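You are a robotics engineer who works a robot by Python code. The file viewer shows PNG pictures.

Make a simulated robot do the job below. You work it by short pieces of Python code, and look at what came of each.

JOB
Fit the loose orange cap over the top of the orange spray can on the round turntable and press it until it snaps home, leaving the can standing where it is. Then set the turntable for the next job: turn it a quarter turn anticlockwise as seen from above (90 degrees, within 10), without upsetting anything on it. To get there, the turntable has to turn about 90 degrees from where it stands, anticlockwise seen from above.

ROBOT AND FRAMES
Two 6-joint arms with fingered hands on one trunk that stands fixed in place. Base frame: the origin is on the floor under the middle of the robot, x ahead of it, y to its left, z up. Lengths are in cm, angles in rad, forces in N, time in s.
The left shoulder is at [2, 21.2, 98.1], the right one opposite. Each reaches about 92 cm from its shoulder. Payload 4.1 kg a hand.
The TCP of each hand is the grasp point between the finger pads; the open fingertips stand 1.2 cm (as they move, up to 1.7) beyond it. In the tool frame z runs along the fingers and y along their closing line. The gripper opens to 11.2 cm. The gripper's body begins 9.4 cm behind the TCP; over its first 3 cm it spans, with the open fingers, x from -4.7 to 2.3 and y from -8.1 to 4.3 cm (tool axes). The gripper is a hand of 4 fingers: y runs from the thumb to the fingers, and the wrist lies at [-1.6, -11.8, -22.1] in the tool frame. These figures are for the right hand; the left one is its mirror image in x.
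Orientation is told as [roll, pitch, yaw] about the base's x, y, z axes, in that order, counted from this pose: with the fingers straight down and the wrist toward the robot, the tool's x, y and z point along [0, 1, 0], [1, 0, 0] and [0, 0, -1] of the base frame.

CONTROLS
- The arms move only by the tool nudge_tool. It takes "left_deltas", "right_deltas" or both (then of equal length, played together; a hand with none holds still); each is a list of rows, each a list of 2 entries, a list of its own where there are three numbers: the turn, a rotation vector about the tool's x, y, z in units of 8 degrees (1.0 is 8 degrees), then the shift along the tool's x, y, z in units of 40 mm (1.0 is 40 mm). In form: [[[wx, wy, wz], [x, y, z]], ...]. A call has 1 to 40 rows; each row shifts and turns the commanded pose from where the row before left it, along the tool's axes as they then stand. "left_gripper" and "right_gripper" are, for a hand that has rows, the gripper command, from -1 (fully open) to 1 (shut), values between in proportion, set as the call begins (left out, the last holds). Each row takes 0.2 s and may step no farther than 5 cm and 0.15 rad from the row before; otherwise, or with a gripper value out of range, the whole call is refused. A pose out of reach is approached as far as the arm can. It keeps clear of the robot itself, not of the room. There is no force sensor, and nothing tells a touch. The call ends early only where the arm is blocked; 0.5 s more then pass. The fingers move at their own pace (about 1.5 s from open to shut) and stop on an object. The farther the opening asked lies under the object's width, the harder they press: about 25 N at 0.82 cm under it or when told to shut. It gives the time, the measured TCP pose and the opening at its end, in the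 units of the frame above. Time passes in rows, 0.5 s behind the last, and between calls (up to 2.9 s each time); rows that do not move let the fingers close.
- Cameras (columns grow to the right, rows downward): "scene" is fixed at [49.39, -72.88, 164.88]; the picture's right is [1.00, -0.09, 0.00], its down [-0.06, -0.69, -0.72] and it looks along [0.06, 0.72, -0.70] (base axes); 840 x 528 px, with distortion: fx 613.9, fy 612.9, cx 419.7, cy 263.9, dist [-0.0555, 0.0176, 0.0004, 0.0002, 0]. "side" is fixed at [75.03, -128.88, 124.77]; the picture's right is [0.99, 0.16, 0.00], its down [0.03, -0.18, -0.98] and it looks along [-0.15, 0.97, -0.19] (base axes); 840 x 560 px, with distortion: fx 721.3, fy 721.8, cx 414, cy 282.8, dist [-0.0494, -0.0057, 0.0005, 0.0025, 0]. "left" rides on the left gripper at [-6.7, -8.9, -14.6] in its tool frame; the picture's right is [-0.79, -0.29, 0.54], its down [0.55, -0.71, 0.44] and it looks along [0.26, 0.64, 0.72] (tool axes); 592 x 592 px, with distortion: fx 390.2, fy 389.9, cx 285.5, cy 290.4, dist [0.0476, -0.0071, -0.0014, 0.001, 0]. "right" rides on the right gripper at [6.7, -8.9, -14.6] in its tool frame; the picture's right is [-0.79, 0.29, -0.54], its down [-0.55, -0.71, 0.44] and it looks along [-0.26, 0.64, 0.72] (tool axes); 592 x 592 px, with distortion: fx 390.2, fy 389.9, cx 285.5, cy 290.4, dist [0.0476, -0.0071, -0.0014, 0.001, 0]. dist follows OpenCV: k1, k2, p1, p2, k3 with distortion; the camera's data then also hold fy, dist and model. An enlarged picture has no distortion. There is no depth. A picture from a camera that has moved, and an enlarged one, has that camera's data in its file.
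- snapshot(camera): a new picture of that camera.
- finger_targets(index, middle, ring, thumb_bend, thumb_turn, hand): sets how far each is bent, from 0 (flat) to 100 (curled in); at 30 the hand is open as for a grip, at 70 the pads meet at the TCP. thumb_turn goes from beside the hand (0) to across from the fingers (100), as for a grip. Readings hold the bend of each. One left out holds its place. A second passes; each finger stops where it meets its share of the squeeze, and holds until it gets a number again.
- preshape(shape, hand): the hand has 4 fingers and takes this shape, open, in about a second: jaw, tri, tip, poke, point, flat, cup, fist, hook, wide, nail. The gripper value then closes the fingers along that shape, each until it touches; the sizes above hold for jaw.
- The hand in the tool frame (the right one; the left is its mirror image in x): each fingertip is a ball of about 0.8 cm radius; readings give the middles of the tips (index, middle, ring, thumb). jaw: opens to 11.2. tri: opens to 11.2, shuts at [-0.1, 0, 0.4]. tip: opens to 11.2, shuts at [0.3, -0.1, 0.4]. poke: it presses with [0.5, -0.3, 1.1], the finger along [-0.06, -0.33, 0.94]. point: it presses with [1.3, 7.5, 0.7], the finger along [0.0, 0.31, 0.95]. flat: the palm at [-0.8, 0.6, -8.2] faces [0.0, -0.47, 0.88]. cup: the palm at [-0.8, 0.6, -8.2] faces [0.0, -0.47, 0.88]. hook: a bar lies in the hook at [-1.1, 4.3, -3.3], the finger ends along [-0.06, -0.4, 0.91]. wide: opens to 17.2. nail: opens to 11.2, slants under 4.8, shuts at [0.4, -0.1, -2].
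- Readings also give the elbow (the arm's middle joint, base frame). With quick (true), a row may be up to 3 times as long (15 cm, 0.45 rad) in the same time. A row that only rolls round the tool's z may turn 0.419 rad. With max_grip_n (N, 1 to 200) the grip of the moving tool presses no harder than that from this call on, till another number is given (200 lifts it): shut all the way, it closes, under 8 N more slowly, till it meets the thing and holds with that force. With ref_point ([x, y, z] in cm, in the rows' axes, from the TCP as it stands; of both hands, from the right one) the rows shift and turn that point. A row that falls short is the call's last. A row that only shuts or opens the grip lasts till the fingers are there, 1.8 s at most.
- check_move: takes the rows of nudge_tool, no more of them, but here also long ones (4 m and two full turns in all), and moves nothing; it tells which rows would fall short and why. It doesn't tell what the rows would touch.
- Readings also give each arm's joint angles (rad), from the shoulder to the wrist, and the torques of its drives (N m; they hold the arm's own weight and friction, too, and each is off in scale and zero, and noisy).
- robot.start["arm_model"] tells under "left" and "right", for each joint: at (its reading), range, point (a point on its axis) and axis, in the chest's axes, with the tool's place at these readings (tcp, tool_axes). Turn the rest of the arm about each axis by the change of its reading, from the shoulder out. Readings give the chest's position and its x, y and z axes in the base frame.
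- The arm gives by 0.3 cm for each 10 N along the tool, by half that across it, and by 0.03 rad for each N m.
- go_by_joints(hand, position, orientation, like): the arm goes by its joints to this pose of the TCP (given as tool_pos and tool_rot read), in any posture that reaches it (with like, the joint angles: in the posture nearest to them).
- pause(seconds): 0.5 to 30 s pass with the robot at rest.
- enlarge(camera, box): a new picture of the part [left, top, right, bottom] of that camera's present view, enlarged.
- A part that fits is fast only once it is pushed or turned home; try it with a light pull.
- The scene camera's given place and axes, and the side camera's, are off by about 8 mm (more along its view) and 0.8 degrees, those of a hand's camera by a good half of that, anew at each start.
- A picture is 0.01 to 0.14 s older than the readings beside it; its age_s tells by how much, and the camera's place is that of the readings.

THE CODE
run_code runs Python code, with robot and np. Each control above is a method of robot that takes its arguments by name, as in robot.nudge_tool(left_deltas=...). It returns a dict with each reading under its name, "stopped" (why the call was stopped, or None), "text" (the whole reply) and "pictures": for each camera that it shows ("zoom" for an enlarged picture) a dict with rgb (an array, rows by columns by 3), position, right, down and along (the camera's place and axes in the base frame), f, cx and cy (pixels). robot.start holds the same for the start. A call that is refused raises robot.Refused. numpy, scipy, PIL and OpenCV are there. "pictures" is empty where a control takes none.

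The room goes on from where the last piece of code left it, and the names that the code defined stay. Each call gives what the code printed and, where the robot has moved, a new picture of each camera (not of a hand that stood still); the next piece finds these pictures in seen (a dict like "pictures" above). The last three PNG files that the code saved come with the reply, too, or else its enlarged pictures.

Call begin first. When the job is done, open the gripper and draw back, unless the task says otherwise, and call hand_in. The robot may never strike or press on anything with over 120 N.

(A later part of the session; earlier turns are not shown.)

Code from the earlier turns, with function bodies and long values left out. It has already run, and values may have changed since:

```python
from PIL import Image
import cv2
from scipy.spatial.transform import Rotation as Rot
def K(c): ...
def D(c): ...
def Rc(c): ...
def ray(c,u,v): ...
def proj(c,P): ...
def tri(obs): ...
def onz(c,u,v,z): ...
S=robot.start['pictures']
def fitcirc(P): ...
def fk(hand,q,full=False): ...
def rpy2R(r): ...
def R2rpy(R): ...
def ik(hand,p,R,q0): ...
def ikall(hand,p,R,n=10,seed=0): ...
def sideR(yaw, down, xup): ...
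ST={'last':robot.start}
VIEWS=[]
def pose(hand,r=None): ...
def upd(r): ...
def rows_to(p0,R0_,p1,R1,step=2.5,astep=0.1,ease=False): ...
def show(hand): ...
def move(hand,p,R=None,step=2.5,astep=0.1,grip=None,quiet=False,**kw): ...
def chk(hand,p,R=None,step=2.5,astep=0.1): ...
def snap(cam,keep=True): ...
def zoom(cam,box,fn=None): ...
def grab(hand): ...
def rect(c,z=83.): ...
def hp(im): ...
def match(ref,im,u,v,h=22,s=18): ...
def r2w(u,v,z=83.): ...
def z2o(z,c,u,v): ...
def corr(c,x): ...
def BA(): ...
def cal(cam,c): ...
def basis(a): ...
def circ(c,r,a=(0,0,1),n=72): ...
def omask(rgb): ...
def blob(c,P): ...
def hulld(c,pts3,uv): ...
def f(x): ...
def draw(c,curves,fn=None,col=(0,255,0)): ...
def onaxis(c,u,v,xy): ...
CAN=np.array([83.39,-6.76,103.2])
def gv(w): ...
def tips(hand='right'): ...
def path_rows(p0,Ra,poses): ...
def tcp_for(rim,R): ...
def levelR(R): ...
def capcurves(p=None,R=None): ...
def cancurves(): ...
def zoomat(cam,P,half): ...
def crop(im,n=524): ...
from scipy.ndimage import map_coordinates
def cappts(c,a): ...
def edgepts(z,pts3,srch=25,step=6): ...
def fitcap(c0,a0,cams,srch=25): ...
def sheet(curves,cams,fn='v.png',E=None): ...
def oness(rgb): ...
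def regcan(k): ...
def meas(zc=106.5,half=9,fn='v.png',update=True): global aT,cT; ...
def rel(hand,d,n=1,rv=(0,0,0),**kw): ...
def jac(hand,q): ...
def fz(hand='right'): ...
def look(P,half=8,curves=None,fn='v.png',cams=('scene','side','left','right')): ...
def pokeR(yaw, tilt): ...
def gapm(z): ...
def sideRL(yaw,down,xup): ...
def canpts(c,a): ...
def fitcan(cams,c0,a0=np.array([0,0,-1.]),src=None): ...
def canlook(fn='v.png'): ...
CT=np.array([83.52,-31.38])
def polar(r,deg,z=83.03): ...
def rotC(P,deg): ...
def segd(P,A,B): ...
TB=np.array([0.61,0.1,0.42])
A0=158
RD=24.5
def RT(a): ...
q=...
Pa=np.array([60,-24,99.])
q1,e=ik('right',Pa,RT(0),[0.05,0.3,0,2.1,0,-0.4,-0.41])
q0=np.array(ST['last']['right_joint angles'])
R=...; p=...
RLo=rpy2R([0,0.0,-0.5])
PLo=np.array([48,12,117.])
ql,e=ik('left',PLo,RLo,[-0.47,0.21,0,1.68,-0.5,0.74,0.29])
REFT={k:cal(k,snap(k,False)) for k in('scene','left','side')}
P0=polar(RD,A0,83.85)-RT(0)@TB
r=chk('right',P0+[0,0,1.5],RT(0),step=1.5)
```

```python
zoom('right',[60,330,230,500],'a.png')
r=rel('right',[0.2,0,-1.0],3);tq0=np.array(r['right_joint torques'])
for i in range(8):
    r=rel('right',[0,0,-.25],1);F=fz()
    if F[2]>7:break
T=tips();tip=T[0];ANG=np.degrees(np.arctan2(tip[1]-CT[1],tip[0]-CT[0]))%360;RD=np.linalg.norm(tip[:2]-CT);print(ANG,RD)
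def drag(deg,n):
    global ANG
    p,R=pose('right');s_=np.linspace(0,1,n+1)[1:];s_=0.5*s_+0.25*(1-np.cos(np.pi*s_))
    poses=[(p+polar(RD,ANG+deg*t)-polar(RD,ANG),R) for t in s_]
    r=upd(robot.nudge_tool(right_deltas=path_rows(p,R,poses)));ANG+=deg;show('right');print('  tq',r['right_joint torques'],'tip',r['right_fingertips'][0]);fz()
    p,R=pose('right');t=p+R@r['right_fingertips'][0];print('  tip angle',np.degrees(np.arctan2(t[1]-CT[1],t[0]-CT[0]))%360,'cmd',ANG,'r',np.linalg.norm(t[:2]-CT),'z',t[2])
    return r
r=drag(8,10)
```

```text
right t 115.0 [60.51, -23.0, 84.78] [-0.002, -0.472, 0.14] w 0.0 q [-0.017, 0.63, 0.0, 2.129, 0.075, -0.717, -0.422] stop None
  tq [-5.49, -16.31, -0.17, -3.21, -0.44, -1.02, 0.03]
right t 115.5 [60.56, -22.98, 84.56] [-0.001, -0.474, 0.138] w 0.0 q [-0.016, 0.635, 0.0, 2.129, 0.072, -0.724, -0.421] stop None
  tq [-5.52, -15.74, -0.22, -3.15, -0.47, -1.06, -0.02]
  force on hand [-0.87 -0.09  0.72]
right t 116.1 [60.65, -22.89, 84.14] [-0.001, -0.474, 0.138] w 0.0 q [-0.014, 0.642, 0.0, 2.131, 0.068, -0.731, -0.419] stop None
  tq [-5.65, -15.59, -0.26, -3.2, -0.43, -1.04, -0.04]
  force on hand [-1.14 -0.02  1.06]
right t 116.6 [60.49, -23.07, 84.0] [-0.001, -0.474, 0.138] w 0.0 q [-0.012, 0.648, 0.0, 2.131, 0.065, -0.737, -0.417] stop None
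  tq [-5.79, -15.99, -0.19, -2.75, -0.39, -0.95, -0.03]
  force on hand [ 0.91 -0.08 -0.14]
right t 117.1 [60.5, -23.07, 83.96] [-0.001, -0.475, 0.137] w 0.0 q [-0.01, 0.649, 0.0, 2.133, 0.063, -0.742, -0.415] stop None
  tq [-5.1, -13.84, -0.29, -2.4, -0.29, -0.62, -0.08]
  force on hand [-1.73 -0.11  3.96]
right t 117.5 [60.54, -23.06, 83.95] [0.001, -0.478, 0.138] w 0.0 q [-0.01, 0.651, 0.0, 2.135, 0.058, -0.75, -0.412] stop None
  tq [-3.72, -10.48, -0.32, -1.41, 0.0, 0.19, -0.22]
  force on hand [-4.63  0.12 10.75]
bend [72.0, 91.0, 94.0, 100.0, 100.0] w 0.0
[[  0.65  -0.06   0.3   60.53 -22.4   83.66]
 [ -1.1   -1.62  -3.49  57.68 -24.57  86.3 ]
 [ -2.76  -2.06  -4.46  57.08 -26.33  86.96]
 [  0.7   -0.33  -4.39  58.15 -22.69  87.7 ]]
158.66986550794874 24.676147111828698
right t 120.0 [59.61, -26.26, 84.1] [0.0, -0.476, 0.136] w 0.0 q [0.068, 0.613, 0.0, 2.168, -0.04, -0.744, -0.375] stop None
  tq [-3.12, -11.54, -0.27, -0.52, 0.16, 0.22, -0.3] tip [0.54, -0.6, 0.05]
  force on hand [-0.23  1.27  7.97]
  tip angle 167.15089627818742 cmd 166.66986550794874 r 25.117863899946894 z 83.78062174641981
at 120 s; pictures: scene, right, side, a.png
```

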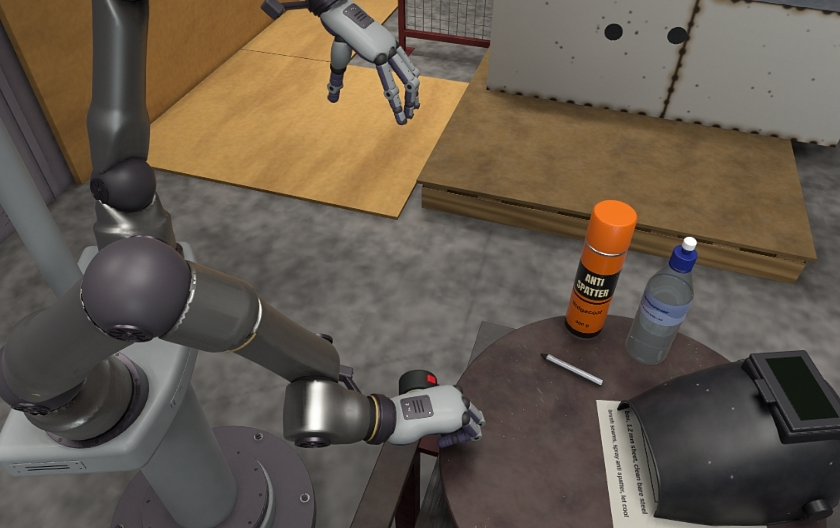

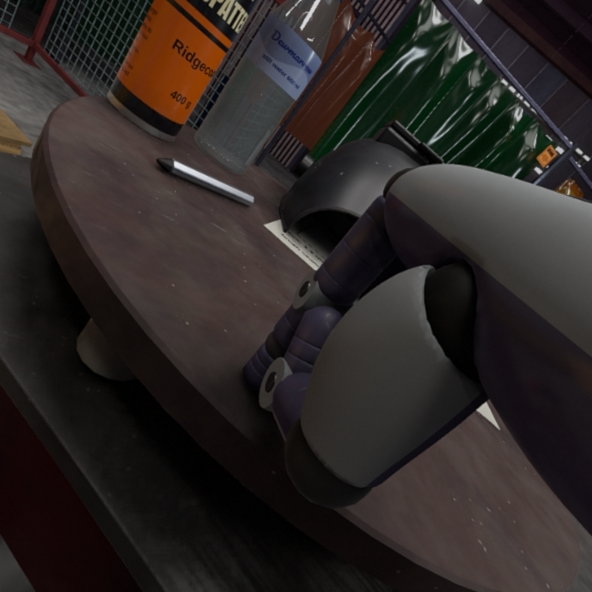

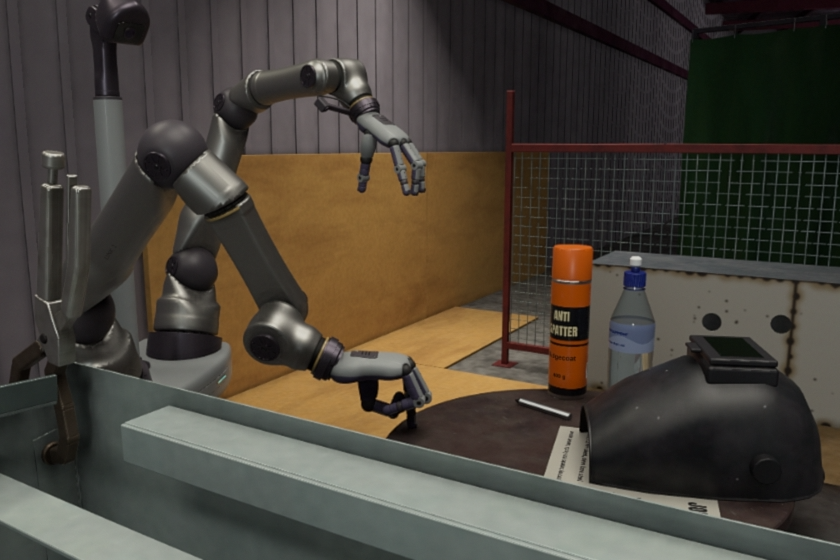

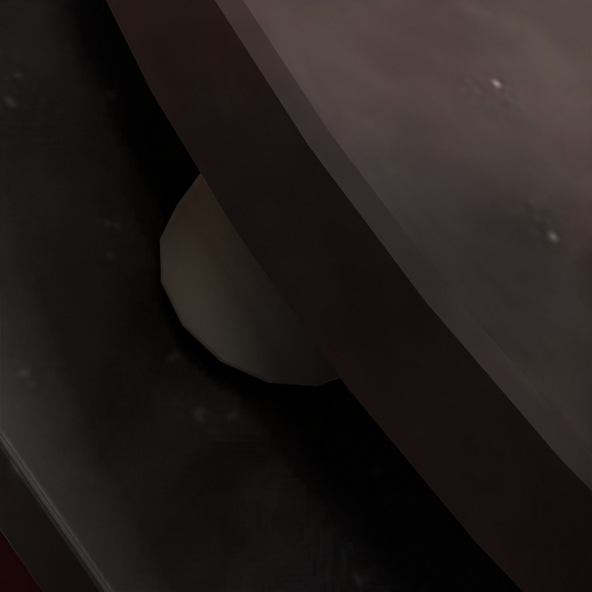

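```python
cr=cal('right',seen['right'])
zoom('right',[200,280,340,420],'b.png')
r=rel('right',[0,0,2.5],4);tips()
print(tri([(cr,104,350),(cal('left',S['left']),540,229),(REFT['leftz'],400,390)]))
cl=[c for k,c in VIEWS if k=='left'][-1];cl=cal('left',cl)
for z in(75,77,79):print(z,onz(cl,529,368,z),onz(cr,88,366,z),onz(REFT['leftz'],398,401,z))
Image.fromarray(cl['rgb'][250:450,392:592]).resize((800,800),Image.BICUBIC).point(lambda v:min(255,int(255*(v/255)**.55))).save('a.png')
```

```text
right t 121.2 [59.48, -26.26, 85.94] [-0.005, -0.468, 0.14] w 0.0 q [0.047, 0.56, 0.0, 2.159, -0.009, -0.674, -0.391] stop None
  tq [-5.36, -15.56, -0.22, -2.95, -0.45, -1.07, -0.02]
bend [72.0, 91.0, 94.0, 100.0, 100.0] w 0.0
[[  0.66  -0.14   0.32  59.41 -25.61  85.59]
 [ -1.1   -1.62  -3.49  56.64 -27.75  88.33]
 [ -2.76  -2.06  -4.46  56.04 -29.51  89.  ]
 [  0.69  -0.22  -4.47  57.19 -25.86  89.83]]
(array([ 62.21, -18.98,  76.88]), array([0.3 , 0.28, 0.1 ]))
75 [83.2  -7.43 75.  ] [ 62.9  -18.86  75.  ] [ 62.74 -18.79  75.  ]
77 [81.6  -5.94 77.  ] [ 60.88 -19.19  77.  ] [ 61.82 -17.77  77.  ]
79 [80.   -4.44 79.  ] [ 58.85 -19.52  79.  ] [ 60.9  -16.75  79.  ]
at 121 s; pictures: scene, right, side, b.png, a.png
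```

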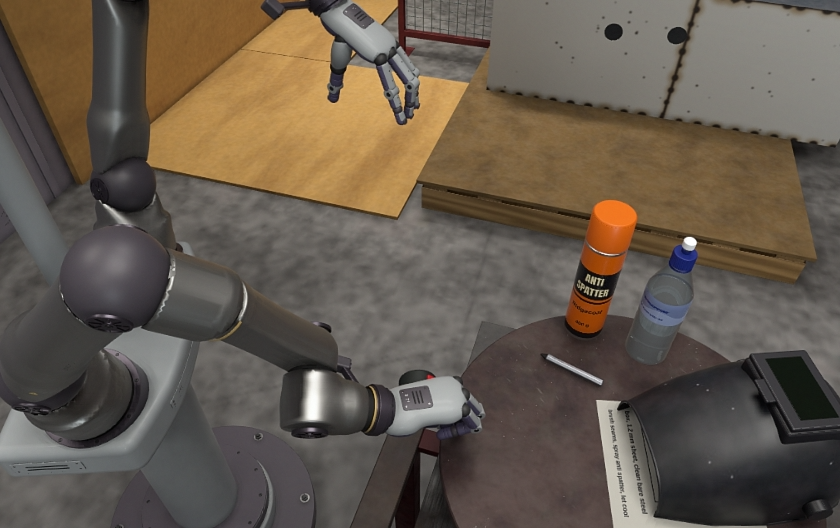

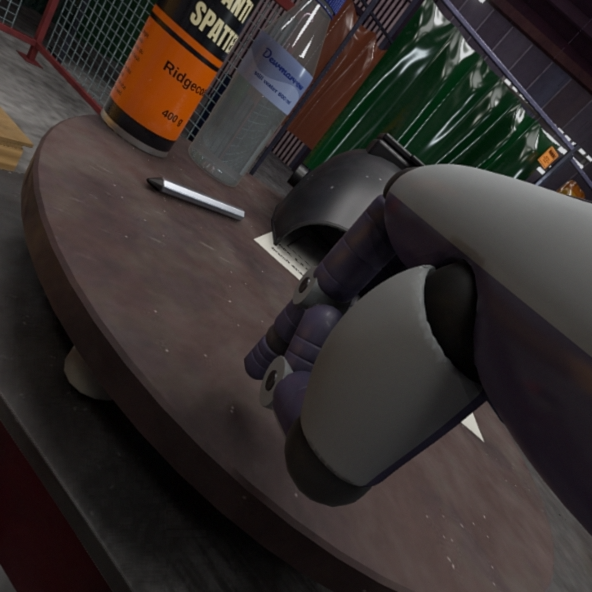

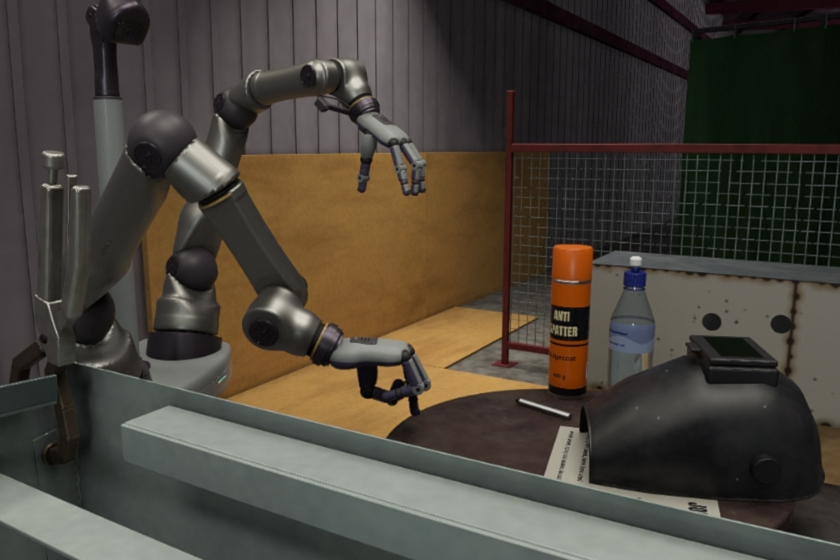

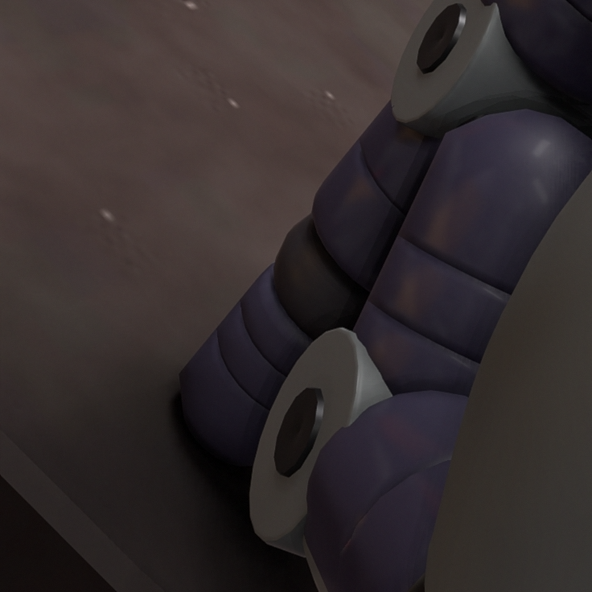

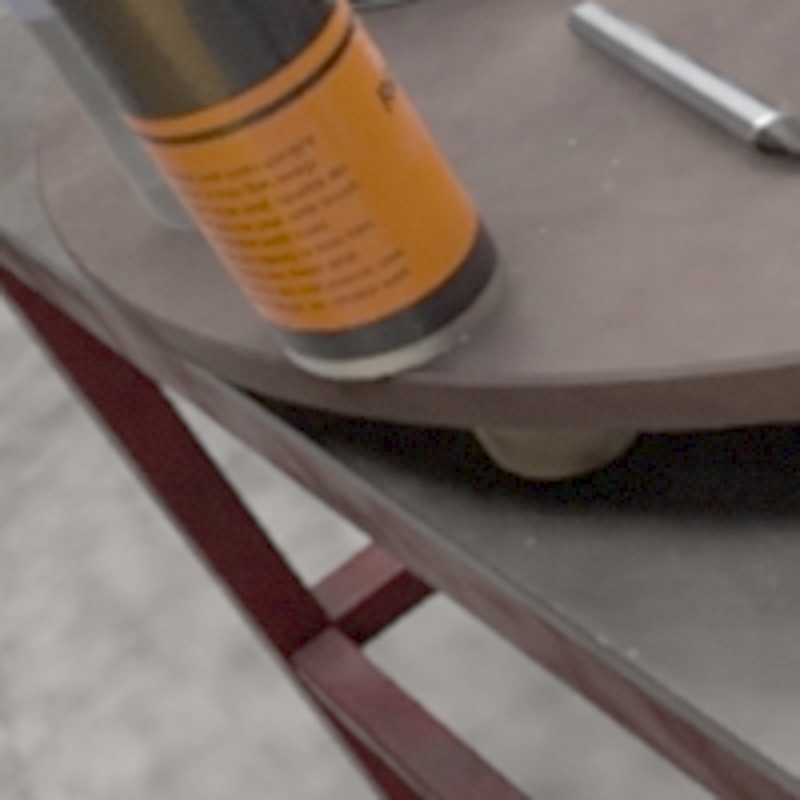

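```python
r=rel('right',[-6,0,9],6)
r=upd(robot.preshape(shape='flat',hand='right'));tips()
r=upd(robot.finger_targets(index=14,middle=14,ring=14,hand='right'));r=upd(robot.pause(seconds=0.5));T=tips()
TT=np.array(r['right_fingertips'])[:3];print(TT.mean(0))
zoom('side',[260,270,480,420],'a.png');
```

```text
right t 122.8 [53.47, -26.19, 95.05] [-0.007, -0.468, 0.14] w 0.0 q [-0.04, 0.246, 0.0, 2.272, 0.157, -0.478, -0.499] stop None
  tq [-3.98, -10.94, -0.3, -4.36, -0.49, -0.9, 0.02]
bend [0.0, 6.0, 4.0, 76.0, 29.0] w 0.0
[[  1.73  10.6   -2.73  61.41 -23.36 102.24]
 [ -1.14  10.85  -1.27  62.68 -26.09 101.06]
 [ -3.75  10.32  -2.23  62.13 -28.8  101.69]
 [  4.69   5.91  -5.02  55.84 -21.13 102.16]]
bend [13.0, 14.0, 14.0, 75.0, 7.0] w 4.28
[[  1.47   8.88  -1.    60.69 -23.73  99.91]
 [ -1.12   9.59  -0.47  61.91 -26.18  99.77]
 [ -3.72   8.95  -1.07  61.43 -28.87 100.03]
 [  4.41   6.16  -5.21  56.01 -21.39 102.43]]
[-1.12  9.14 -0.85]
at 125 s; pictures: scene, right, side, a.png
```

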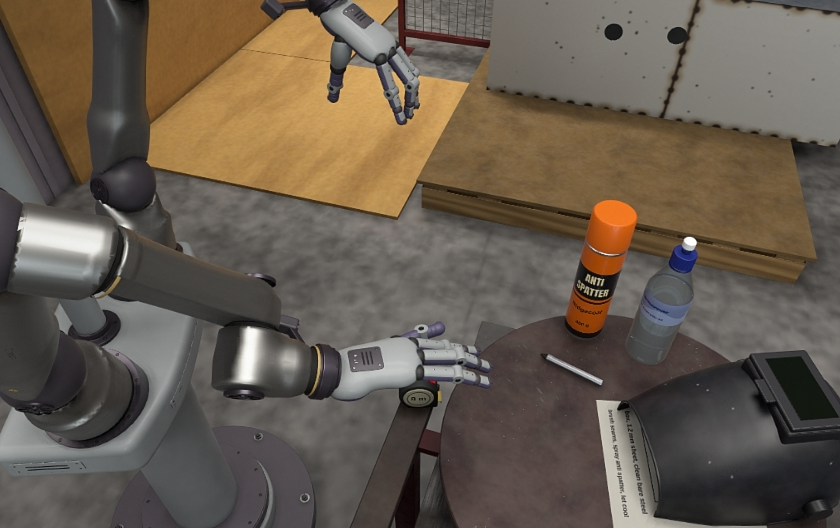

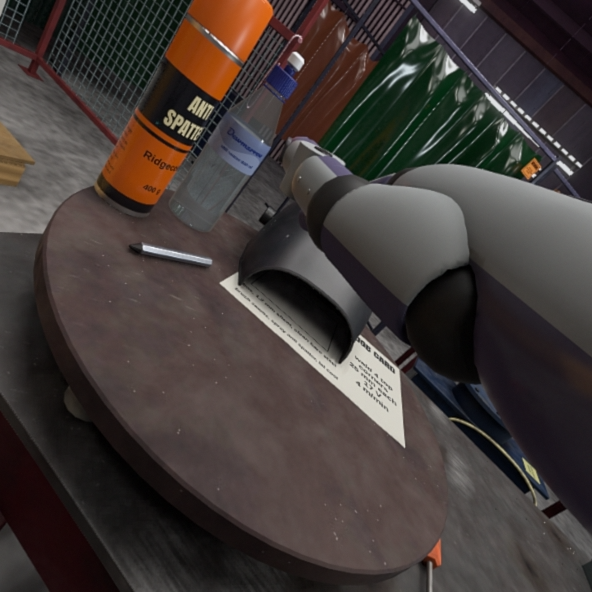

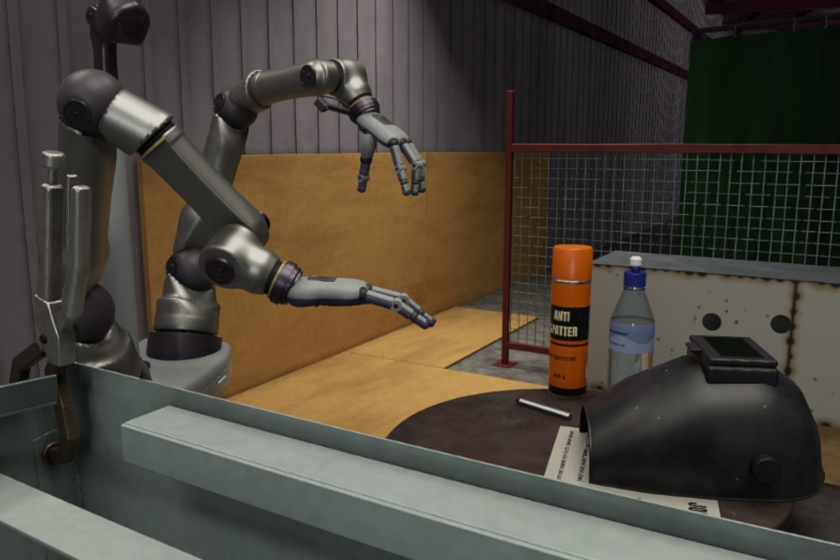

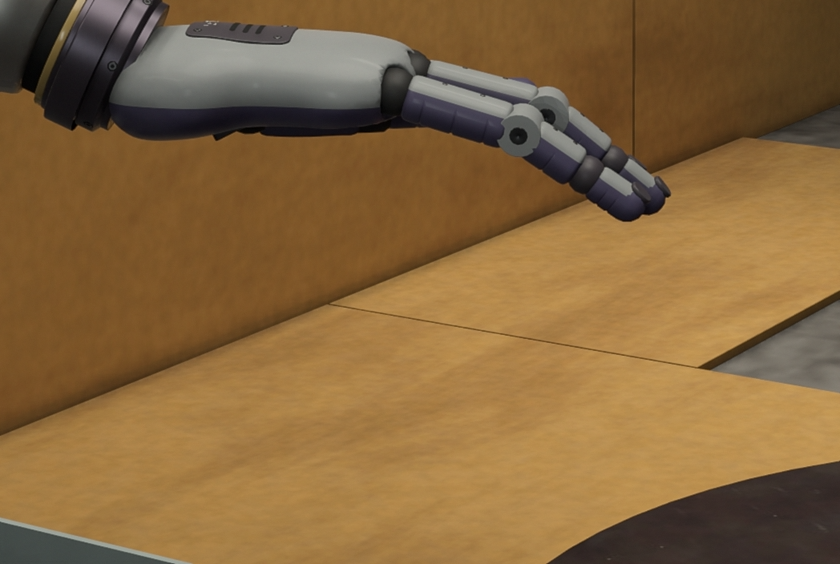

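```python
r=upd(robot.finger_targets(index=17,middle=15,ring=18,hand='right'));r=upd(robot.pause(seconds=0.5));T=tips()
TT=np.array(r['right_fingertips'])[:3];TM=TT.mean(0);print(TT@pokeR(0,17).T)
A0=158;RD=23.5
for y0,y1,tilt in[(0,20,17),(5,10,20)]:
  q=np.array(r['right_joint angles']);print(y0,y1,tilt)
  for a in np.linspace(0,95,6):
    R=pokeR(y0+(y1-y0)*a/90,tilt);P=polar(RD,A0+a,83.85)-R@TM
    q,e=ik('right',P,R,q);_,_,J=fk('right',q,True);ch=[J[3],J[4],J[5],J[6],P+R@TM];cam=P+R@[6.7,-8.9,-14.6]
    cn=[rotC([*CAN[:2],z],a) for z in np.arange(84,109,2)]
    print('  ',round(a),P,q,round(e,2),'arm-can',round(min(segd(c_,ch[i],ch[i+1]) for c_ in cn for i in range(4)),1),'cam-can',round(min(np.linalg.norm(c_-cam) for c_ in cn),1),cam,J[5])
```

```text
bend [17.0, 15.0, 18.0, 75.0, 19.0] w 4.33
[[  1.51   8.34  -0.66  60.36 -23.74  99.36]
 [ -1.09   9.35  -0.27  61.78 -26.17  99.48]
 [ -3.59   8.39  -0.7   61.08 -28.79  99.45]
 [  4.41   6.16  -5.21  56.01 -21.39 102.43]]
[[ 7.78  1.51  3.07]
 [ 8.86 -1.09  2.99]
 [ 7.82 -3.59  3.12]]
0 20 17
   0 [ 53.58 -21.52  80.79] [-0.12  0.63  0.    2.24  0.46 -0.73 -0.57] 0.0 arm-can 26.8 cam-can 43.3 [ 40.8  -14.82  92.15] [ 35.8  -23.16  98.5 ]
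   19 [ 51.84 -29.7   80.79] [ 0.13  0.53  0.    2.32  0.06 -0.66 -0.45] 0.0 arm-can 26.8 cam-can 40.0 [ 38.6  -23.96  92.15] [ 34.24 -32.64  98.5 ]
   38 [ 52.71 -38.01  80.79] [ 0.38  0.5   0.    2.22 -0.43 -0.54 -0.22] 0.0 arm-can 26.8 cam-can 36.1 [ 39.08 -33.26  92.15] [ 35.37 -42.24  98.5 ]
   57 [ 56.08 -45.62  80.79] [ 0.58  0.57  0.    1.99 -1.04 -0.48  0.21] 0.0 arm-can 26.8 cam-can 31.5 [ 42.14 -41.88  92.15] [ 39.1  -51.12  98.5 ]
   76 [ 61.6  -51.75  80.79] [ 0.7   0.75  0.    1.56 -1.72 -0.54  0.8 ] 0.0 arm-can 26.8 cam-can 26.5 [ 47.42 -49.05  92.15] [ 45.07 -58.49  98.49]
   95 [ 68.66 -55.8   80.79] [ 0.73  1.11  0.    0.68 -2.32 -0.87  1.49] 0.0 arm-can 25.5 cam-can 21.0 [ 54.33 -54.16  92.15] [ 52.67 -63.75  98.5 ]
5 10 20
   0 [ 53.69 -22.22  80.37] [-0.06  0.64  0.    2.3   0.23 -0.81 -0.47] 0.0 arm-can 26.8 cam-can 44.7 [ 39.8  -16.71  91.04] [ 35.22 -25.48  97.12]
   19 [ 52.   -29.94  80.37] [ 0.17  0.55  0.    2.35 -0.06 -0.76 -0.4 ] 0.0 arm-can 26.8 cam-can 40.9 [ 38.01 -24.69  91.04] [ 33.6  -33.54  97.12]
   38 [ 52.88 -37.8   80.37] [ 0.39  0.53  0.    2.25 -0.4  -0.65 -0.26] 0.0 arm-can 26.8 cam-can 36.0 [ 38.79 -32.8   91.04] [ 34.55 -41.74  97.12]
   57 [ 56.22 -44.95  80.37] [ 0.54  0.58  0.    2.04 -0.77 -0.55  0.01] 0.0 arm-can 26.8 cam-can 30.4 [ 42.04 -40.21  91.04] [ 37.96 -49.23  97.12]
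   76 [ 61.66 -50.63  80.37] [ 0.62  0.71  0.    1.72 -1.19 -0.48  0.4 ] 0.0 arm-can 26.3 cam-can 24.0 [ 47.4  -46.16  91.04] [ 43.48 -55.24  97.12]
   95 [ 68.61 -54.24  80.37] [ 0.66  0.91  0.    1.26 -1.74 -0.49  0.97] 0.0 arm-can 23.4 cam-can 17.1 [ 54.27 -50.03  91.04] [ 50.52 -59.19  97.12]
at 127 s; pictures: scene, side
```

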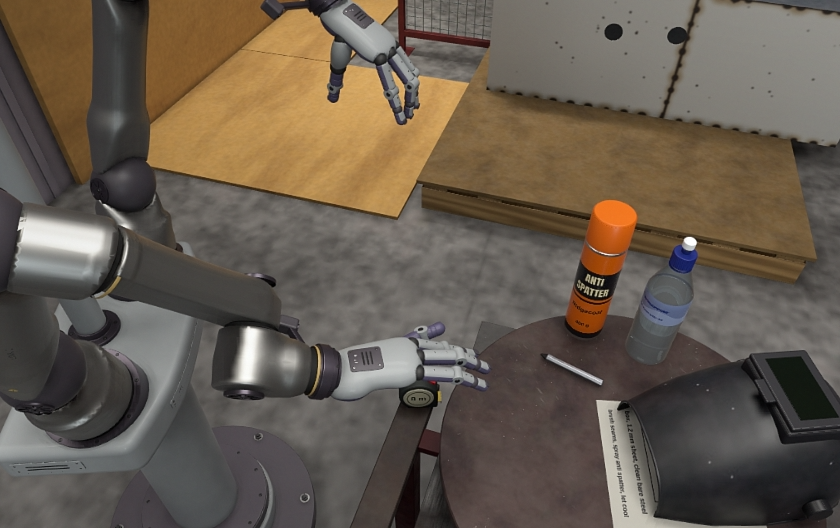

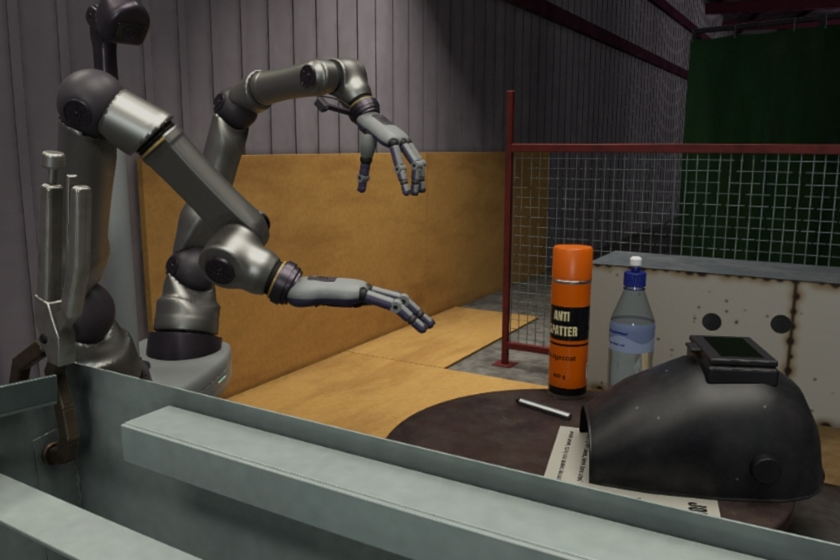

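```python
q=np.array(ST['last']['right_joint angles'])
for a,yw in[(160,-22),(175,-7),(190,8),(205,23),(215,33),(195,-5),(212,12),(232,32)]:
    R=pokeR(yw,17);P=polar(RD,a,83.85)-R@TM;q,e=ik('right',P,R,q);print(a,yw,q,round(e,2),fk('right',q,True)[2][5])
R=pokeR(-22,17);P0=polar(RD,160,83.85)-R@TM
r=chk('right',P0+[0,0,7],R,step=1.5,astep=.05);assert 'every row is in reach' in r['text']
move('right',P0+[0,0,7],R,step=1.5,astep=.05);move('right',P0+[0,0,1.0],R,step=1.2);tips()
r=rel('right',[0,0,-.4],2);tq0=np.array(r['right_joint torques'])
def fz(hand='right',pt=None):
    pt=TM if pt is None else pt
    r=ST['last'];q=np.array(r[hand+'_joint angles']);J=[]
    def g(q):p,R=fk(hand,q);return p+R@pt
    for i in range(7):
        d=np.zeros(7);d[i]=1e-4;J.append((g(q+d)-g(q))/1e-2)
    J=np.array(J);dt=np.array(r[hand+'_joint torques'])-tq0
    w=np.array([1,1,0,2,6,6,6.]);F=np.linalg.lstsq(-J*w[:,None],dt*w,rcond=None)[0];print('  force on hand',F);return F
for i in range(9):
    r=rel('right',[0,0,-.3],1);F=fz();print('  ',r['right_bend'])
    if F[2]>11:break
T=tips()
```

```text
160 -22 [-0.28  0.74  0.    2.06  1.04 -0.9  -0.7 ] 0.0 [ 37.18 -14.17  98.5 ]
175 -7 [-0.02  0.58  0.    2.28  0.46 -0.77 -0.55] 0.0 [ 34.3  -26.75  98.5 ]
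190 8 [ 0.32  0.5   0.    2.27 -0.3  -0.58 -0.3 ] 0.0 [ 34.78 -39.65  98.5 ]
205 23 [ 0.64  0.57  0.    2.01 -1.38 -0.56  0.35] 0.0 [ 38.58 -51.98  98.5 ]
215 33 [ 0.77  0.72  0.    1.6  -2.   -0.76  0.81] 0.0 [ 42.84 -59.48  98.49]
195 -5 [ 0.21  0.52  0.    2.23  0.15 -0.63 -0.48] 0.0 [ 34.94 -35.78  98.5 ]
212 12 [ 0.55  0.56  0.    2.03 -0.94 -0.49  0.12] 0.0 [ 38.35 -49.8   98.5 ]
232 32 [ 0.79  0.9   0.    1.14 -2.21 -0.9   1.12] 0.0 [ 47.37 -64.14  98.49]
every row is in reach
right fingertips at the last pose, as now bent (base frame): [[62.1, -21.0, 91.0], [62.0, -23.6, 90.8], [60.2, -25.6, 90.9], [60.0, -16.9, 94.6]]
right t 129.6 [54.31, -19.26, 87.84] [-0.001, -0.294, -0.385] w 4.33 q [-0.309, 0.565, 0.0, 2.002, 1.25, -0.815, -0.981] stop None
  err [0.04 0.05 0.05] [ 0.01  0.16 -0.08]
right t 131.1 [54.3, -19.41, 81.7] [0.004, -0.301, -0.384] w 4.33 q [-0.283, 0.716, 0.0, 2.058, 1.047, -0.89, -0.716] stop None
  err [ 0.03 -0.1  -0.09] [ 0.11 -0.31  0.07]
bend [17.0, 15.0, 18.0, 75.0, 19.0] w 4.33
[[  1.51   8.34  -0.66  62.07 -20.92  84.81]
 [ -1.09   9.35  -0.27  62.1  -23.74  84.73]
 [ -3.59   8.39  -0.7   60.19 -25.67  84.84]
 [  4.41   6.16  -5.21  59.96 -16.96  88.52]]
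right t 131.8 [54.34, -19.33, 81.35] [0.004, -0.3, -0.382] w 4.33 q [-0.281, 0.726, 0.0, 2.059, 1.037, -0.895, -0.703] stop None
  tq [-5.53, -15.56, -0.05, -3.06, -0.44, -0.85, 0.0]
right t 132.4 [54.39, -19.34, 81.1] [0.004, -0.3, -0.382] w 4.33 q [-0.279, 0.731, 0.0, 2.059, 1.03, -0.901, -0.695] stop None
  tq [-5.57, -15.14, -0.15, -2.96, -0.42, -0.9, 0.04]
  force on hand [0.01 0.2  0.1 ]
   [17.0, 15.0, 18.0, 75.0, 19.0]
right t 132.8 [54.32, -19.35, 80.78] [0.002, -0.299, -0.386] w 4.33 q [-0.278, 0.74, 0.0, 2.061, 1.023, -0.904, -0.682] stop None
  tq [-5.71, -15.36, -0.32, -2.66, -0.41, -0.87, 0.0]
  force on hand [ 0.94 -0.31 -0.48]
   [17.0, 15.0, 18.0, 75.0, 19.0]
right t 133.5 [54.17, -19.29, 80.52] [0.004, -0.304, -0.382] w 4.33 q [-0.276, 0.747, 0.0, 2.065, 1.012, -0.913, -0.67] stop None
  tq [-5.71, -14.78, -0.16, -2.33, -0.34, -0.8, -0.01]
  force on hand [ 1.27 -0.38 -0.14]
   [16.0, 15.0, 18.0, 75.0, 19.0]
right t 134.2 [54.28, -19.31, 80.4] [0.003, -0.311, -0.385] w 4.3 q [-0.278, 0.756, 0.0, 2.068, 1.0, -0.925, -0.654] stop None
  tq [-5.39, -13.49, -0.31, -2.04, -0.2, -0.39, 0.01]
  force on hand [ 0.37 -0.28  2.17]
   [16.0, 15.0, 18.0, 75.0, 19.0]
right t 134.9 [54.36, -19.3, 80.24] [0.001, -0.32, -0.385] w 4.31 q [-0.279, 0.764, 0.0, 2.072, 0.991, -0.939, -0.641] stop None
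  tq [-4.77, -12.53, -0.24, -2.09, 0.07, -0.01, -0.1]
  force on hand [-0.83  0.4   4.78]
   [17.0, 15.0, 17.0, 75.0, 19.0]
right t 135.6 [54.54, -19.31, 80.19] [0.007, -0.332, -0.386] w 4.34 q [-0.281, 0.771, 0.0, 2.077, 0.974, -0.958, -0.616] stop None
  tq [-4.38, -10.28, -0.33, -0.91, 0.18, 0.57, -0.13]
  force on hand [-0.9  -0.13  7.26]
   [18.0, 15.0, 15.0, 75.0, 19.0]
right t 136.3 [54.37, -19.31, 80.07] [0.007, -0.338, -0.387] w 4.33 q [-0.283, 0.778, 0.0, 2.082, 0.963, -0.969, -0.6] stop None
  tq [-4.51, -9.03, -0.38, -0.53, 0.39, 1.0, -0.12]
  force on hand [-0.64 -0.47  8.84]
   [17.0, 14.0, 17.0, 75.0, 19.0]
right t 137.0 [54.56, -19.42, 79.93] [0.005, -0.351, -0.389] w 4.34 q [-0.286, 0.789, 0.0, 2.086, 0.953, -0.99, -0.588] stop None
  tq [-3.79, -7.56, -0.29, 0.04, 0.61, 1.77, -0.08]
  force on hand [-1.63 -0.46 12.28]
   [17.0, 14.0, 18.0, 75.0, 19.0]
bend [17.0, 14.0, 18.0, 75.0, 19.0] w 4.34
[[  1.33   8.42  -0.7   62.15 -21.1   83.49]
 [ -1.02   9.46  -0.48  62.24 -23.67  83.63]
 [ -3.62   8.42  -0.66  60.3  -25.69  83.43]
 [  4.41   6.16  -5.21  59.91 -16.88  86.96]]
at 137 s; pictures: scene, right, side
```

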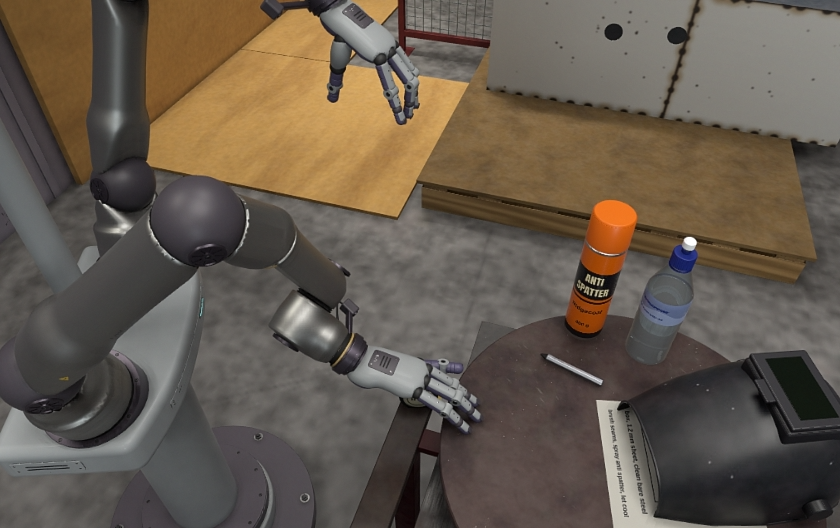

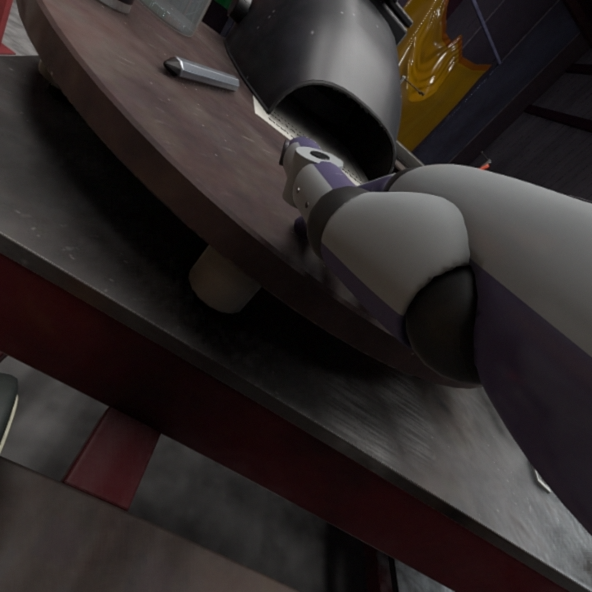

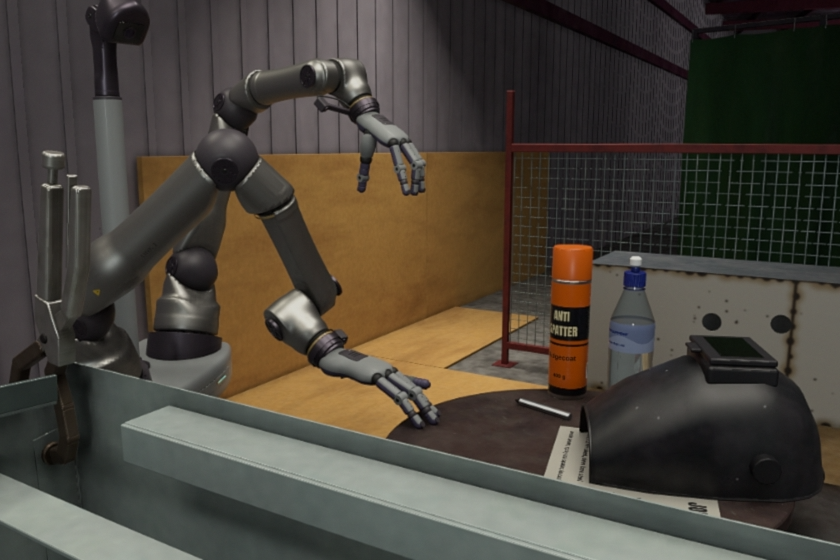

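```python
PC=P0.copy();RCM=pokeR(-22,17)
def turn(deg,n,frac=1.0):
    global PC,RCM
    s_=np.linspace(0,1,n+1)[1:];s_=0.5*s_+0.25*(1-np.cos(np.pi*s_));tip=PC+RCM@TM;poses=[]
    for t in s_:
        R=Rot.from_euler('z',deg*t*frac,degrees=True).as_matrix()@RCM;poses.append((rotC(tip,deg*t)-R@TM,R))
    r=upd(robot.nudge_tool(right_deltas=path_rows(PC,RCM,poses)));PC,RCM=poses[-1]
    show('right');print('  tq',r['right_joint torques'],r['right_bend']);fz()
    p,R=pose('right');t=p+R@np.array(r['right_fingertips'])[:3].mean(0);print('  tips angle',np.degrees(np.arctan2(t[1]-CT[1],t[0]-CT[0]))%360,'r',np.linalg.norm(t[:2]-CT),'z',t[2])
    return r
def capang(c,guess):
    P=rotC([83.5,-6.85,108.6],guess);z=cal('scene',c);best=None;o=oness(z['rgb'])
    sc=[]
    for a in np.arange(guess-25,guess+25,.25):
        P=rotC([83.5,-6.85,108.6],a);uv=proj(z,np.r_[circ(P,2.9),circ(P-[0,0,3],3.0)]);h=cv2.convexHull(proj(z,np.r_[circ(P,3.9),circ(P-[0,0,3],3.9)]).astype('f4'))[:,0];h=h[h[:,1]<proj(z,P-[0,0,2])[0,1]]
        sc.append((map_coordinates(o,[uv[:,1],uv[:,0]],order=1).mean()-map_coordinates(o,[h[:,1],h[:,0]],order=1).mean(),a))
    s_=np.array(sc);m=s_[:,0].max();return s_[s_[:,0]>m-.02,1].mean(),m
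print('before',capang(snap('scene',False),0))
r=turn(8,10);print('table',capang(snap('scene',False),4))
```

```text
before (np.float64(0.25), np.float64(0.9499782919883728))
right t 139.5 [53.13, -23.49, 80.01] [-0.004, -0.346, -0.227] w 4.31 q [-0.15, 0.698, 0.0, 2.236, 0.646, -0.935, -0.525] stop None
  tq [-1.31, -6.8, -0.27, 1.57, 1.51, 1.4, 0.09] [17.0, 14.0, 17.0, 75.0, 19.0]
  force on hand [ 1.33  3.01 12.42]
  tips angle 167.60611852868703 r 23.33433916203661 z 83.5804160358181
table (np.float64(5.75), np.float64(0.9594669342041016))
at 139 s; pictures: scene, right, side
```

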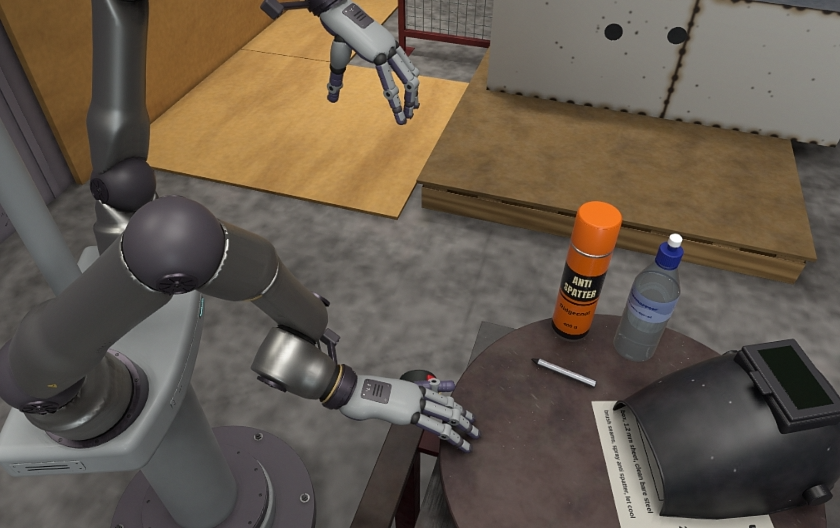

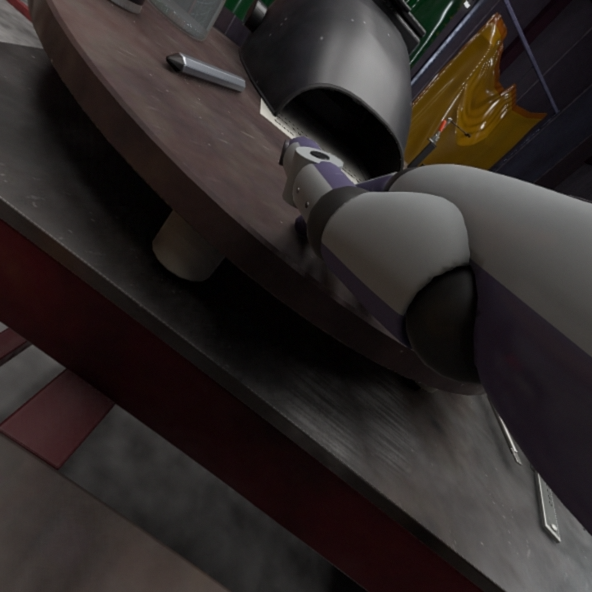

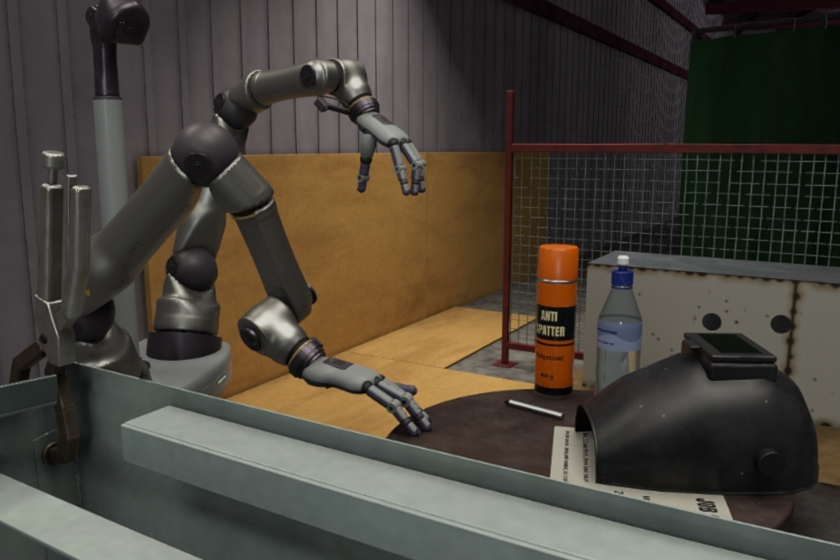

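```python
r=turn(22,18);a,_=capang(snap('scene',False),27);print('table',a,_)
if a>22 and not r['stopped']:
    r=turn(22,18);print('table',capang(snap('scene',False),49))
```

```text
right t 143.6 [52.38, -35.41, 79.86] [-0.007, -0.347, 0.156] w 4.26 q [0.349, 0.543, 0.0, 2.286, -0.351, -0.682, -0.3] stop None
  tq [-0.72, -8.14, -0.27, 0.14, 0.77, 1.46, -0.02] [17.0, 14.0, 17.0, 75.0, 19.0]
  force on hand [ 0.    2.71 10.66]
  tips angle 189.5062013746259 r 23.300064944795366 z 83.58383534562158
table 26.5 0.9703592658042908
right t 147.7 [56.27, -46.81, 80.08] [-0.013, -0.349, 0.543] w 4.35 q [0.752, 0.693, 0.0, 1.745, -1.773, -0.724, 0.583] stop None
  tq [-0.5, -12.11, -0.38, -1.31, -0.15, 2.45, -0.04] [16.0, 15.0, 18.0, 75.0, 19.0]
  force on hand [0.93 5.76 9.59]
  tips angle 211.6856679143392 r 23.255219822536336 z 83.61673743197696
table (np.float64(47.25), np.float64(0.992868185043335))
at 148 s; pictures: scene, right, side
```

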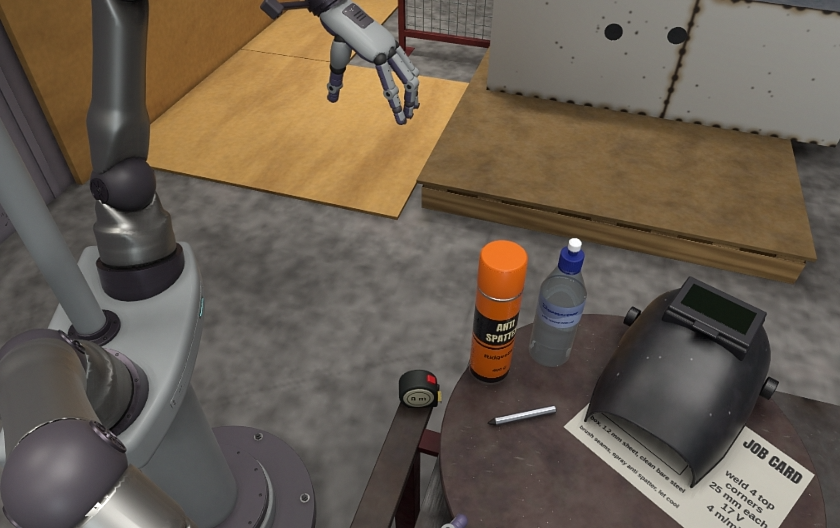

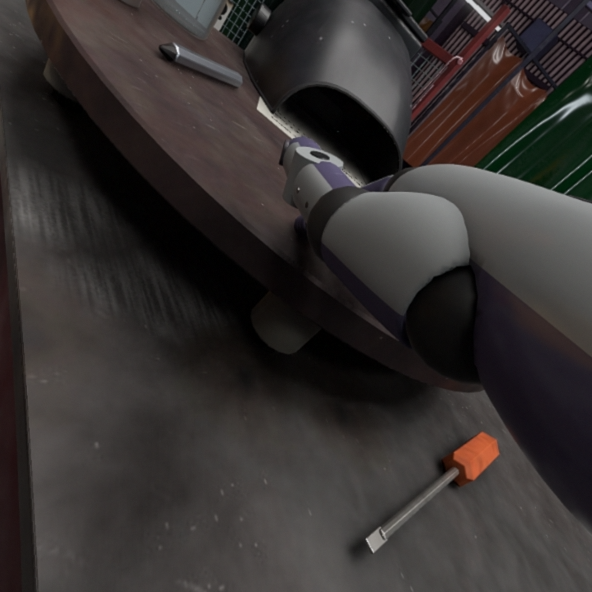

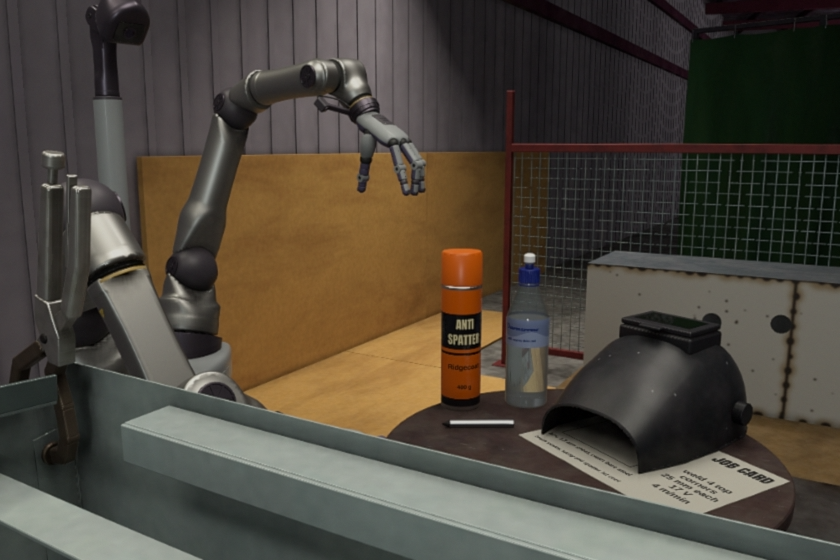

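```python
r=turn(-1.5,3)
r=rel('right',[0,0,2.5],5);r=rel('right',[0,0,3],3);print('table',capang(snap('scene',False),47))
RCM=pokeR(-15,17);P0=polar(RD,185,83.85)-RCM@TM
r=chk('right',P0+[0,0,3.5],RCM,step=1.5,astep=.06);assert 'every row is in reach' in r['text']
move('right',P0+[0,0,3.5],RCM,step=1.5,astep=.06);move('right',P0+[0,0,0.8],RCM,step=1.);tips()
r=rel('right',[0,0,-.4],2);tq0=np.array(r['right_joint torques'])
for i in range(9):
    r=rel('right',[0,0,-.3],1);F=fz()
    if F[2]>11.5:break
T=tips();PC=P0.copy()
```

```text
right t 148.9 [55.89, -46.57, 79.95] [-0.006, -0.343, 0.499] w 4.34 q [0.737, 0.67, 0.0, 1.803, -1.684, -0.688, 0.531] stop None
  tq [-2.5, -10.67, -0.28, 0.99, -1.05, 1.76, -0.22] [16.0, 14.0, 17.0, 75.0, 19.0]
  force on hand [3.74 1.31 9.77]
  tips angle 211.58944298713732 r 23.47944350530132 z 83.51252651350951
right t 150.4 [55.66, -46.19, 81.29] [-0.001, -0.299, 0.503] w 4.34 q [0.724, 0.634, 0.0, 1.796, -1.784, -0.653, 0.644] stop None
  tq [-5.5, -20.07, -0.42, -3.74, 0.26, -0.84, 0.02]
right t 151.5 [55.73, -46.21, 84.55] [-0.001, -0.299, 0.503] w 4.33 q [0.717, 0.579, 0.0, 1.785, -1.861, -0.665, 0.747] stop None
  tq [-5.04, -19.58, -0.28, -3.88, 0.35, -0.88, 0.05]
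table (np.float64(47.375), np.float64(0.9923493266105652))
every row is in reach
right fingertips at the last pose, as now bent (base frame): [[60.4, -31.0, 87.3], [60.7, -33.7, 87.2], [59.1, -35.8, 87.3], [57.8, -27.2, 91.0]]
right t 154.6 [52.47, -30.39, 84.26] [0.003, -0.298, -0.264] w 4.33 q [-0.01, 0.489, 0.0, 2.192, 0.7, -0.684, -0.716] stop None
  err [-0.04 -0.09 -0.03] [ 0.14 -0.11 -0.08]
right t 155.5 [52.53, -30.19, 81.46] [0.003, -0.295, -0.263] w 4.33 q [0.003, 0.565, 0.0, 2.217, 0.613, -0.759, -0.616] stop None
  err [ 0.02  0.11 -0.13] [ 0.18  0.05 -0.02]
bend [17.0, 15.0, 18.0, 75.0, 19.0] w 4.33
[[  1.42   8.5   -0.62  60.58 -30.89  84.53]
 [ -1.11   9.4   -0.25  60.86 -33.58  84.43]
 [ -3.54   8.38  -0.7   59.16 -35.64  84.56]
 [  4.41   6.16  -5.21  57.9  -27.08  88.25]]
right t 156.2 [52.5, -30.14, 81.14] [0.003, -0.295, -0.263] w 4.33 q [0.005, 0.576, 0.0, 2.22, 0.6, -0.77, -0.604] stop None
  tq [-5.31, -14.57, -0.27, -2.54, -0.38, -0.96, 0.02]
right t 156.7 [52.59, -30.15, 80.83] [0.005, -0.295, -0.263] w 4.33 q [0.009, 0.585, 0.0, 2.222, 0.592, -0.778, -0.595] stop None
  tq [-5.39, -14.62, -0.32, -2.63, -0.38, -0.94, 0.01]
  force on hand [-0.17 -0.01  0.1 ]
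right t 157.4 [52.49, -30.23, 80.64] [0.002, -0.299, -0.263] w 4.33 q [0.01, 0.593, 0.0, 2.225, 0.581, -0.791, -0.585] stop None
  tq [-5.29, -13.97, -0.28, -2.32, -0.34, -0.82, 0.02]
  force on hand [-0.18 -0.05  0.75]
right t 158.1 [52.43, -30.18, 80.36] [0.001, -0.309, -0.263] w 4.35 q [0.01, 0.6, 0.0, 2.232, 0.567, -0.81, -0.571] stop None
  tq [-5.4, -12.55, -0.24, -1.93, -0.16, -0.34, 0.0]
  force on hand [-0.92 -0.08  3.19]
right t 158.8 [52.63, -30.21, 80.2] [0.002, -0.316, -0.264] w 4.35 q [0.01, 0.609, 0.0, 2.239, 0.553, -0.829, -0.555] stop None
  tq [-4.22, -11.45, -0.02, -1.33, 0.02, 0.07, -0.08]
  force on hand [-1.57  0.37  5.65]
right t 159.5 [52.68, -30.18, 80.33] [0.002, -0.331, -0.263] w 4.36 q [0.01, 0.616, 0.0, 2.248, 0.536, -0.855, -0.538] stop None
  tq [-3.95, -8.89, -0.15, -0.52, 0.28, 0.66, -0.05]
  force on hand [-2.38  0.64  8.93]
right t 160.2 [52.59, -30.08, 80.08] [0.004, -0.333, -0.265] w 4.33 q [0.012, 0.627, 0.0, 2.255, 0.522, -0.873, -0.518] stop None
  tq [-3.94, -8.81, -0.56, -1.21, -0.08, 0.62, -0.19]
  force on hand [-4.75  0.51  9.44]
right t 160.9 [52.82, -30.22, 80.05] [0.0, -0.349, -0.265] w 4.34 q [0.012, 0.634, 0.0, 2.26, 0.511, -0.897, -0.51] stop None
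  tq [-3.66, -5.83, -0.21, 0.46, 0.57, 1.71, -0.13]
  force on hand [-3.59  0.47 13.65]
bend [17.0, 14.0, 18.0, 75.0, 19.0] w 4.34
[[  1.49   8.41  -0.73  60.6  -30.79  83.61]
 [ -1.13   9.4   -0.32  60.94 -33.6   83.57]
 [ -3.54   8.41  -0.66  59.3  -35.65  83.55]
 [  4.41   6.16  -5.21  57.84 -27.01  87.05]]
at 161 s; pictures: scene, right, side
```

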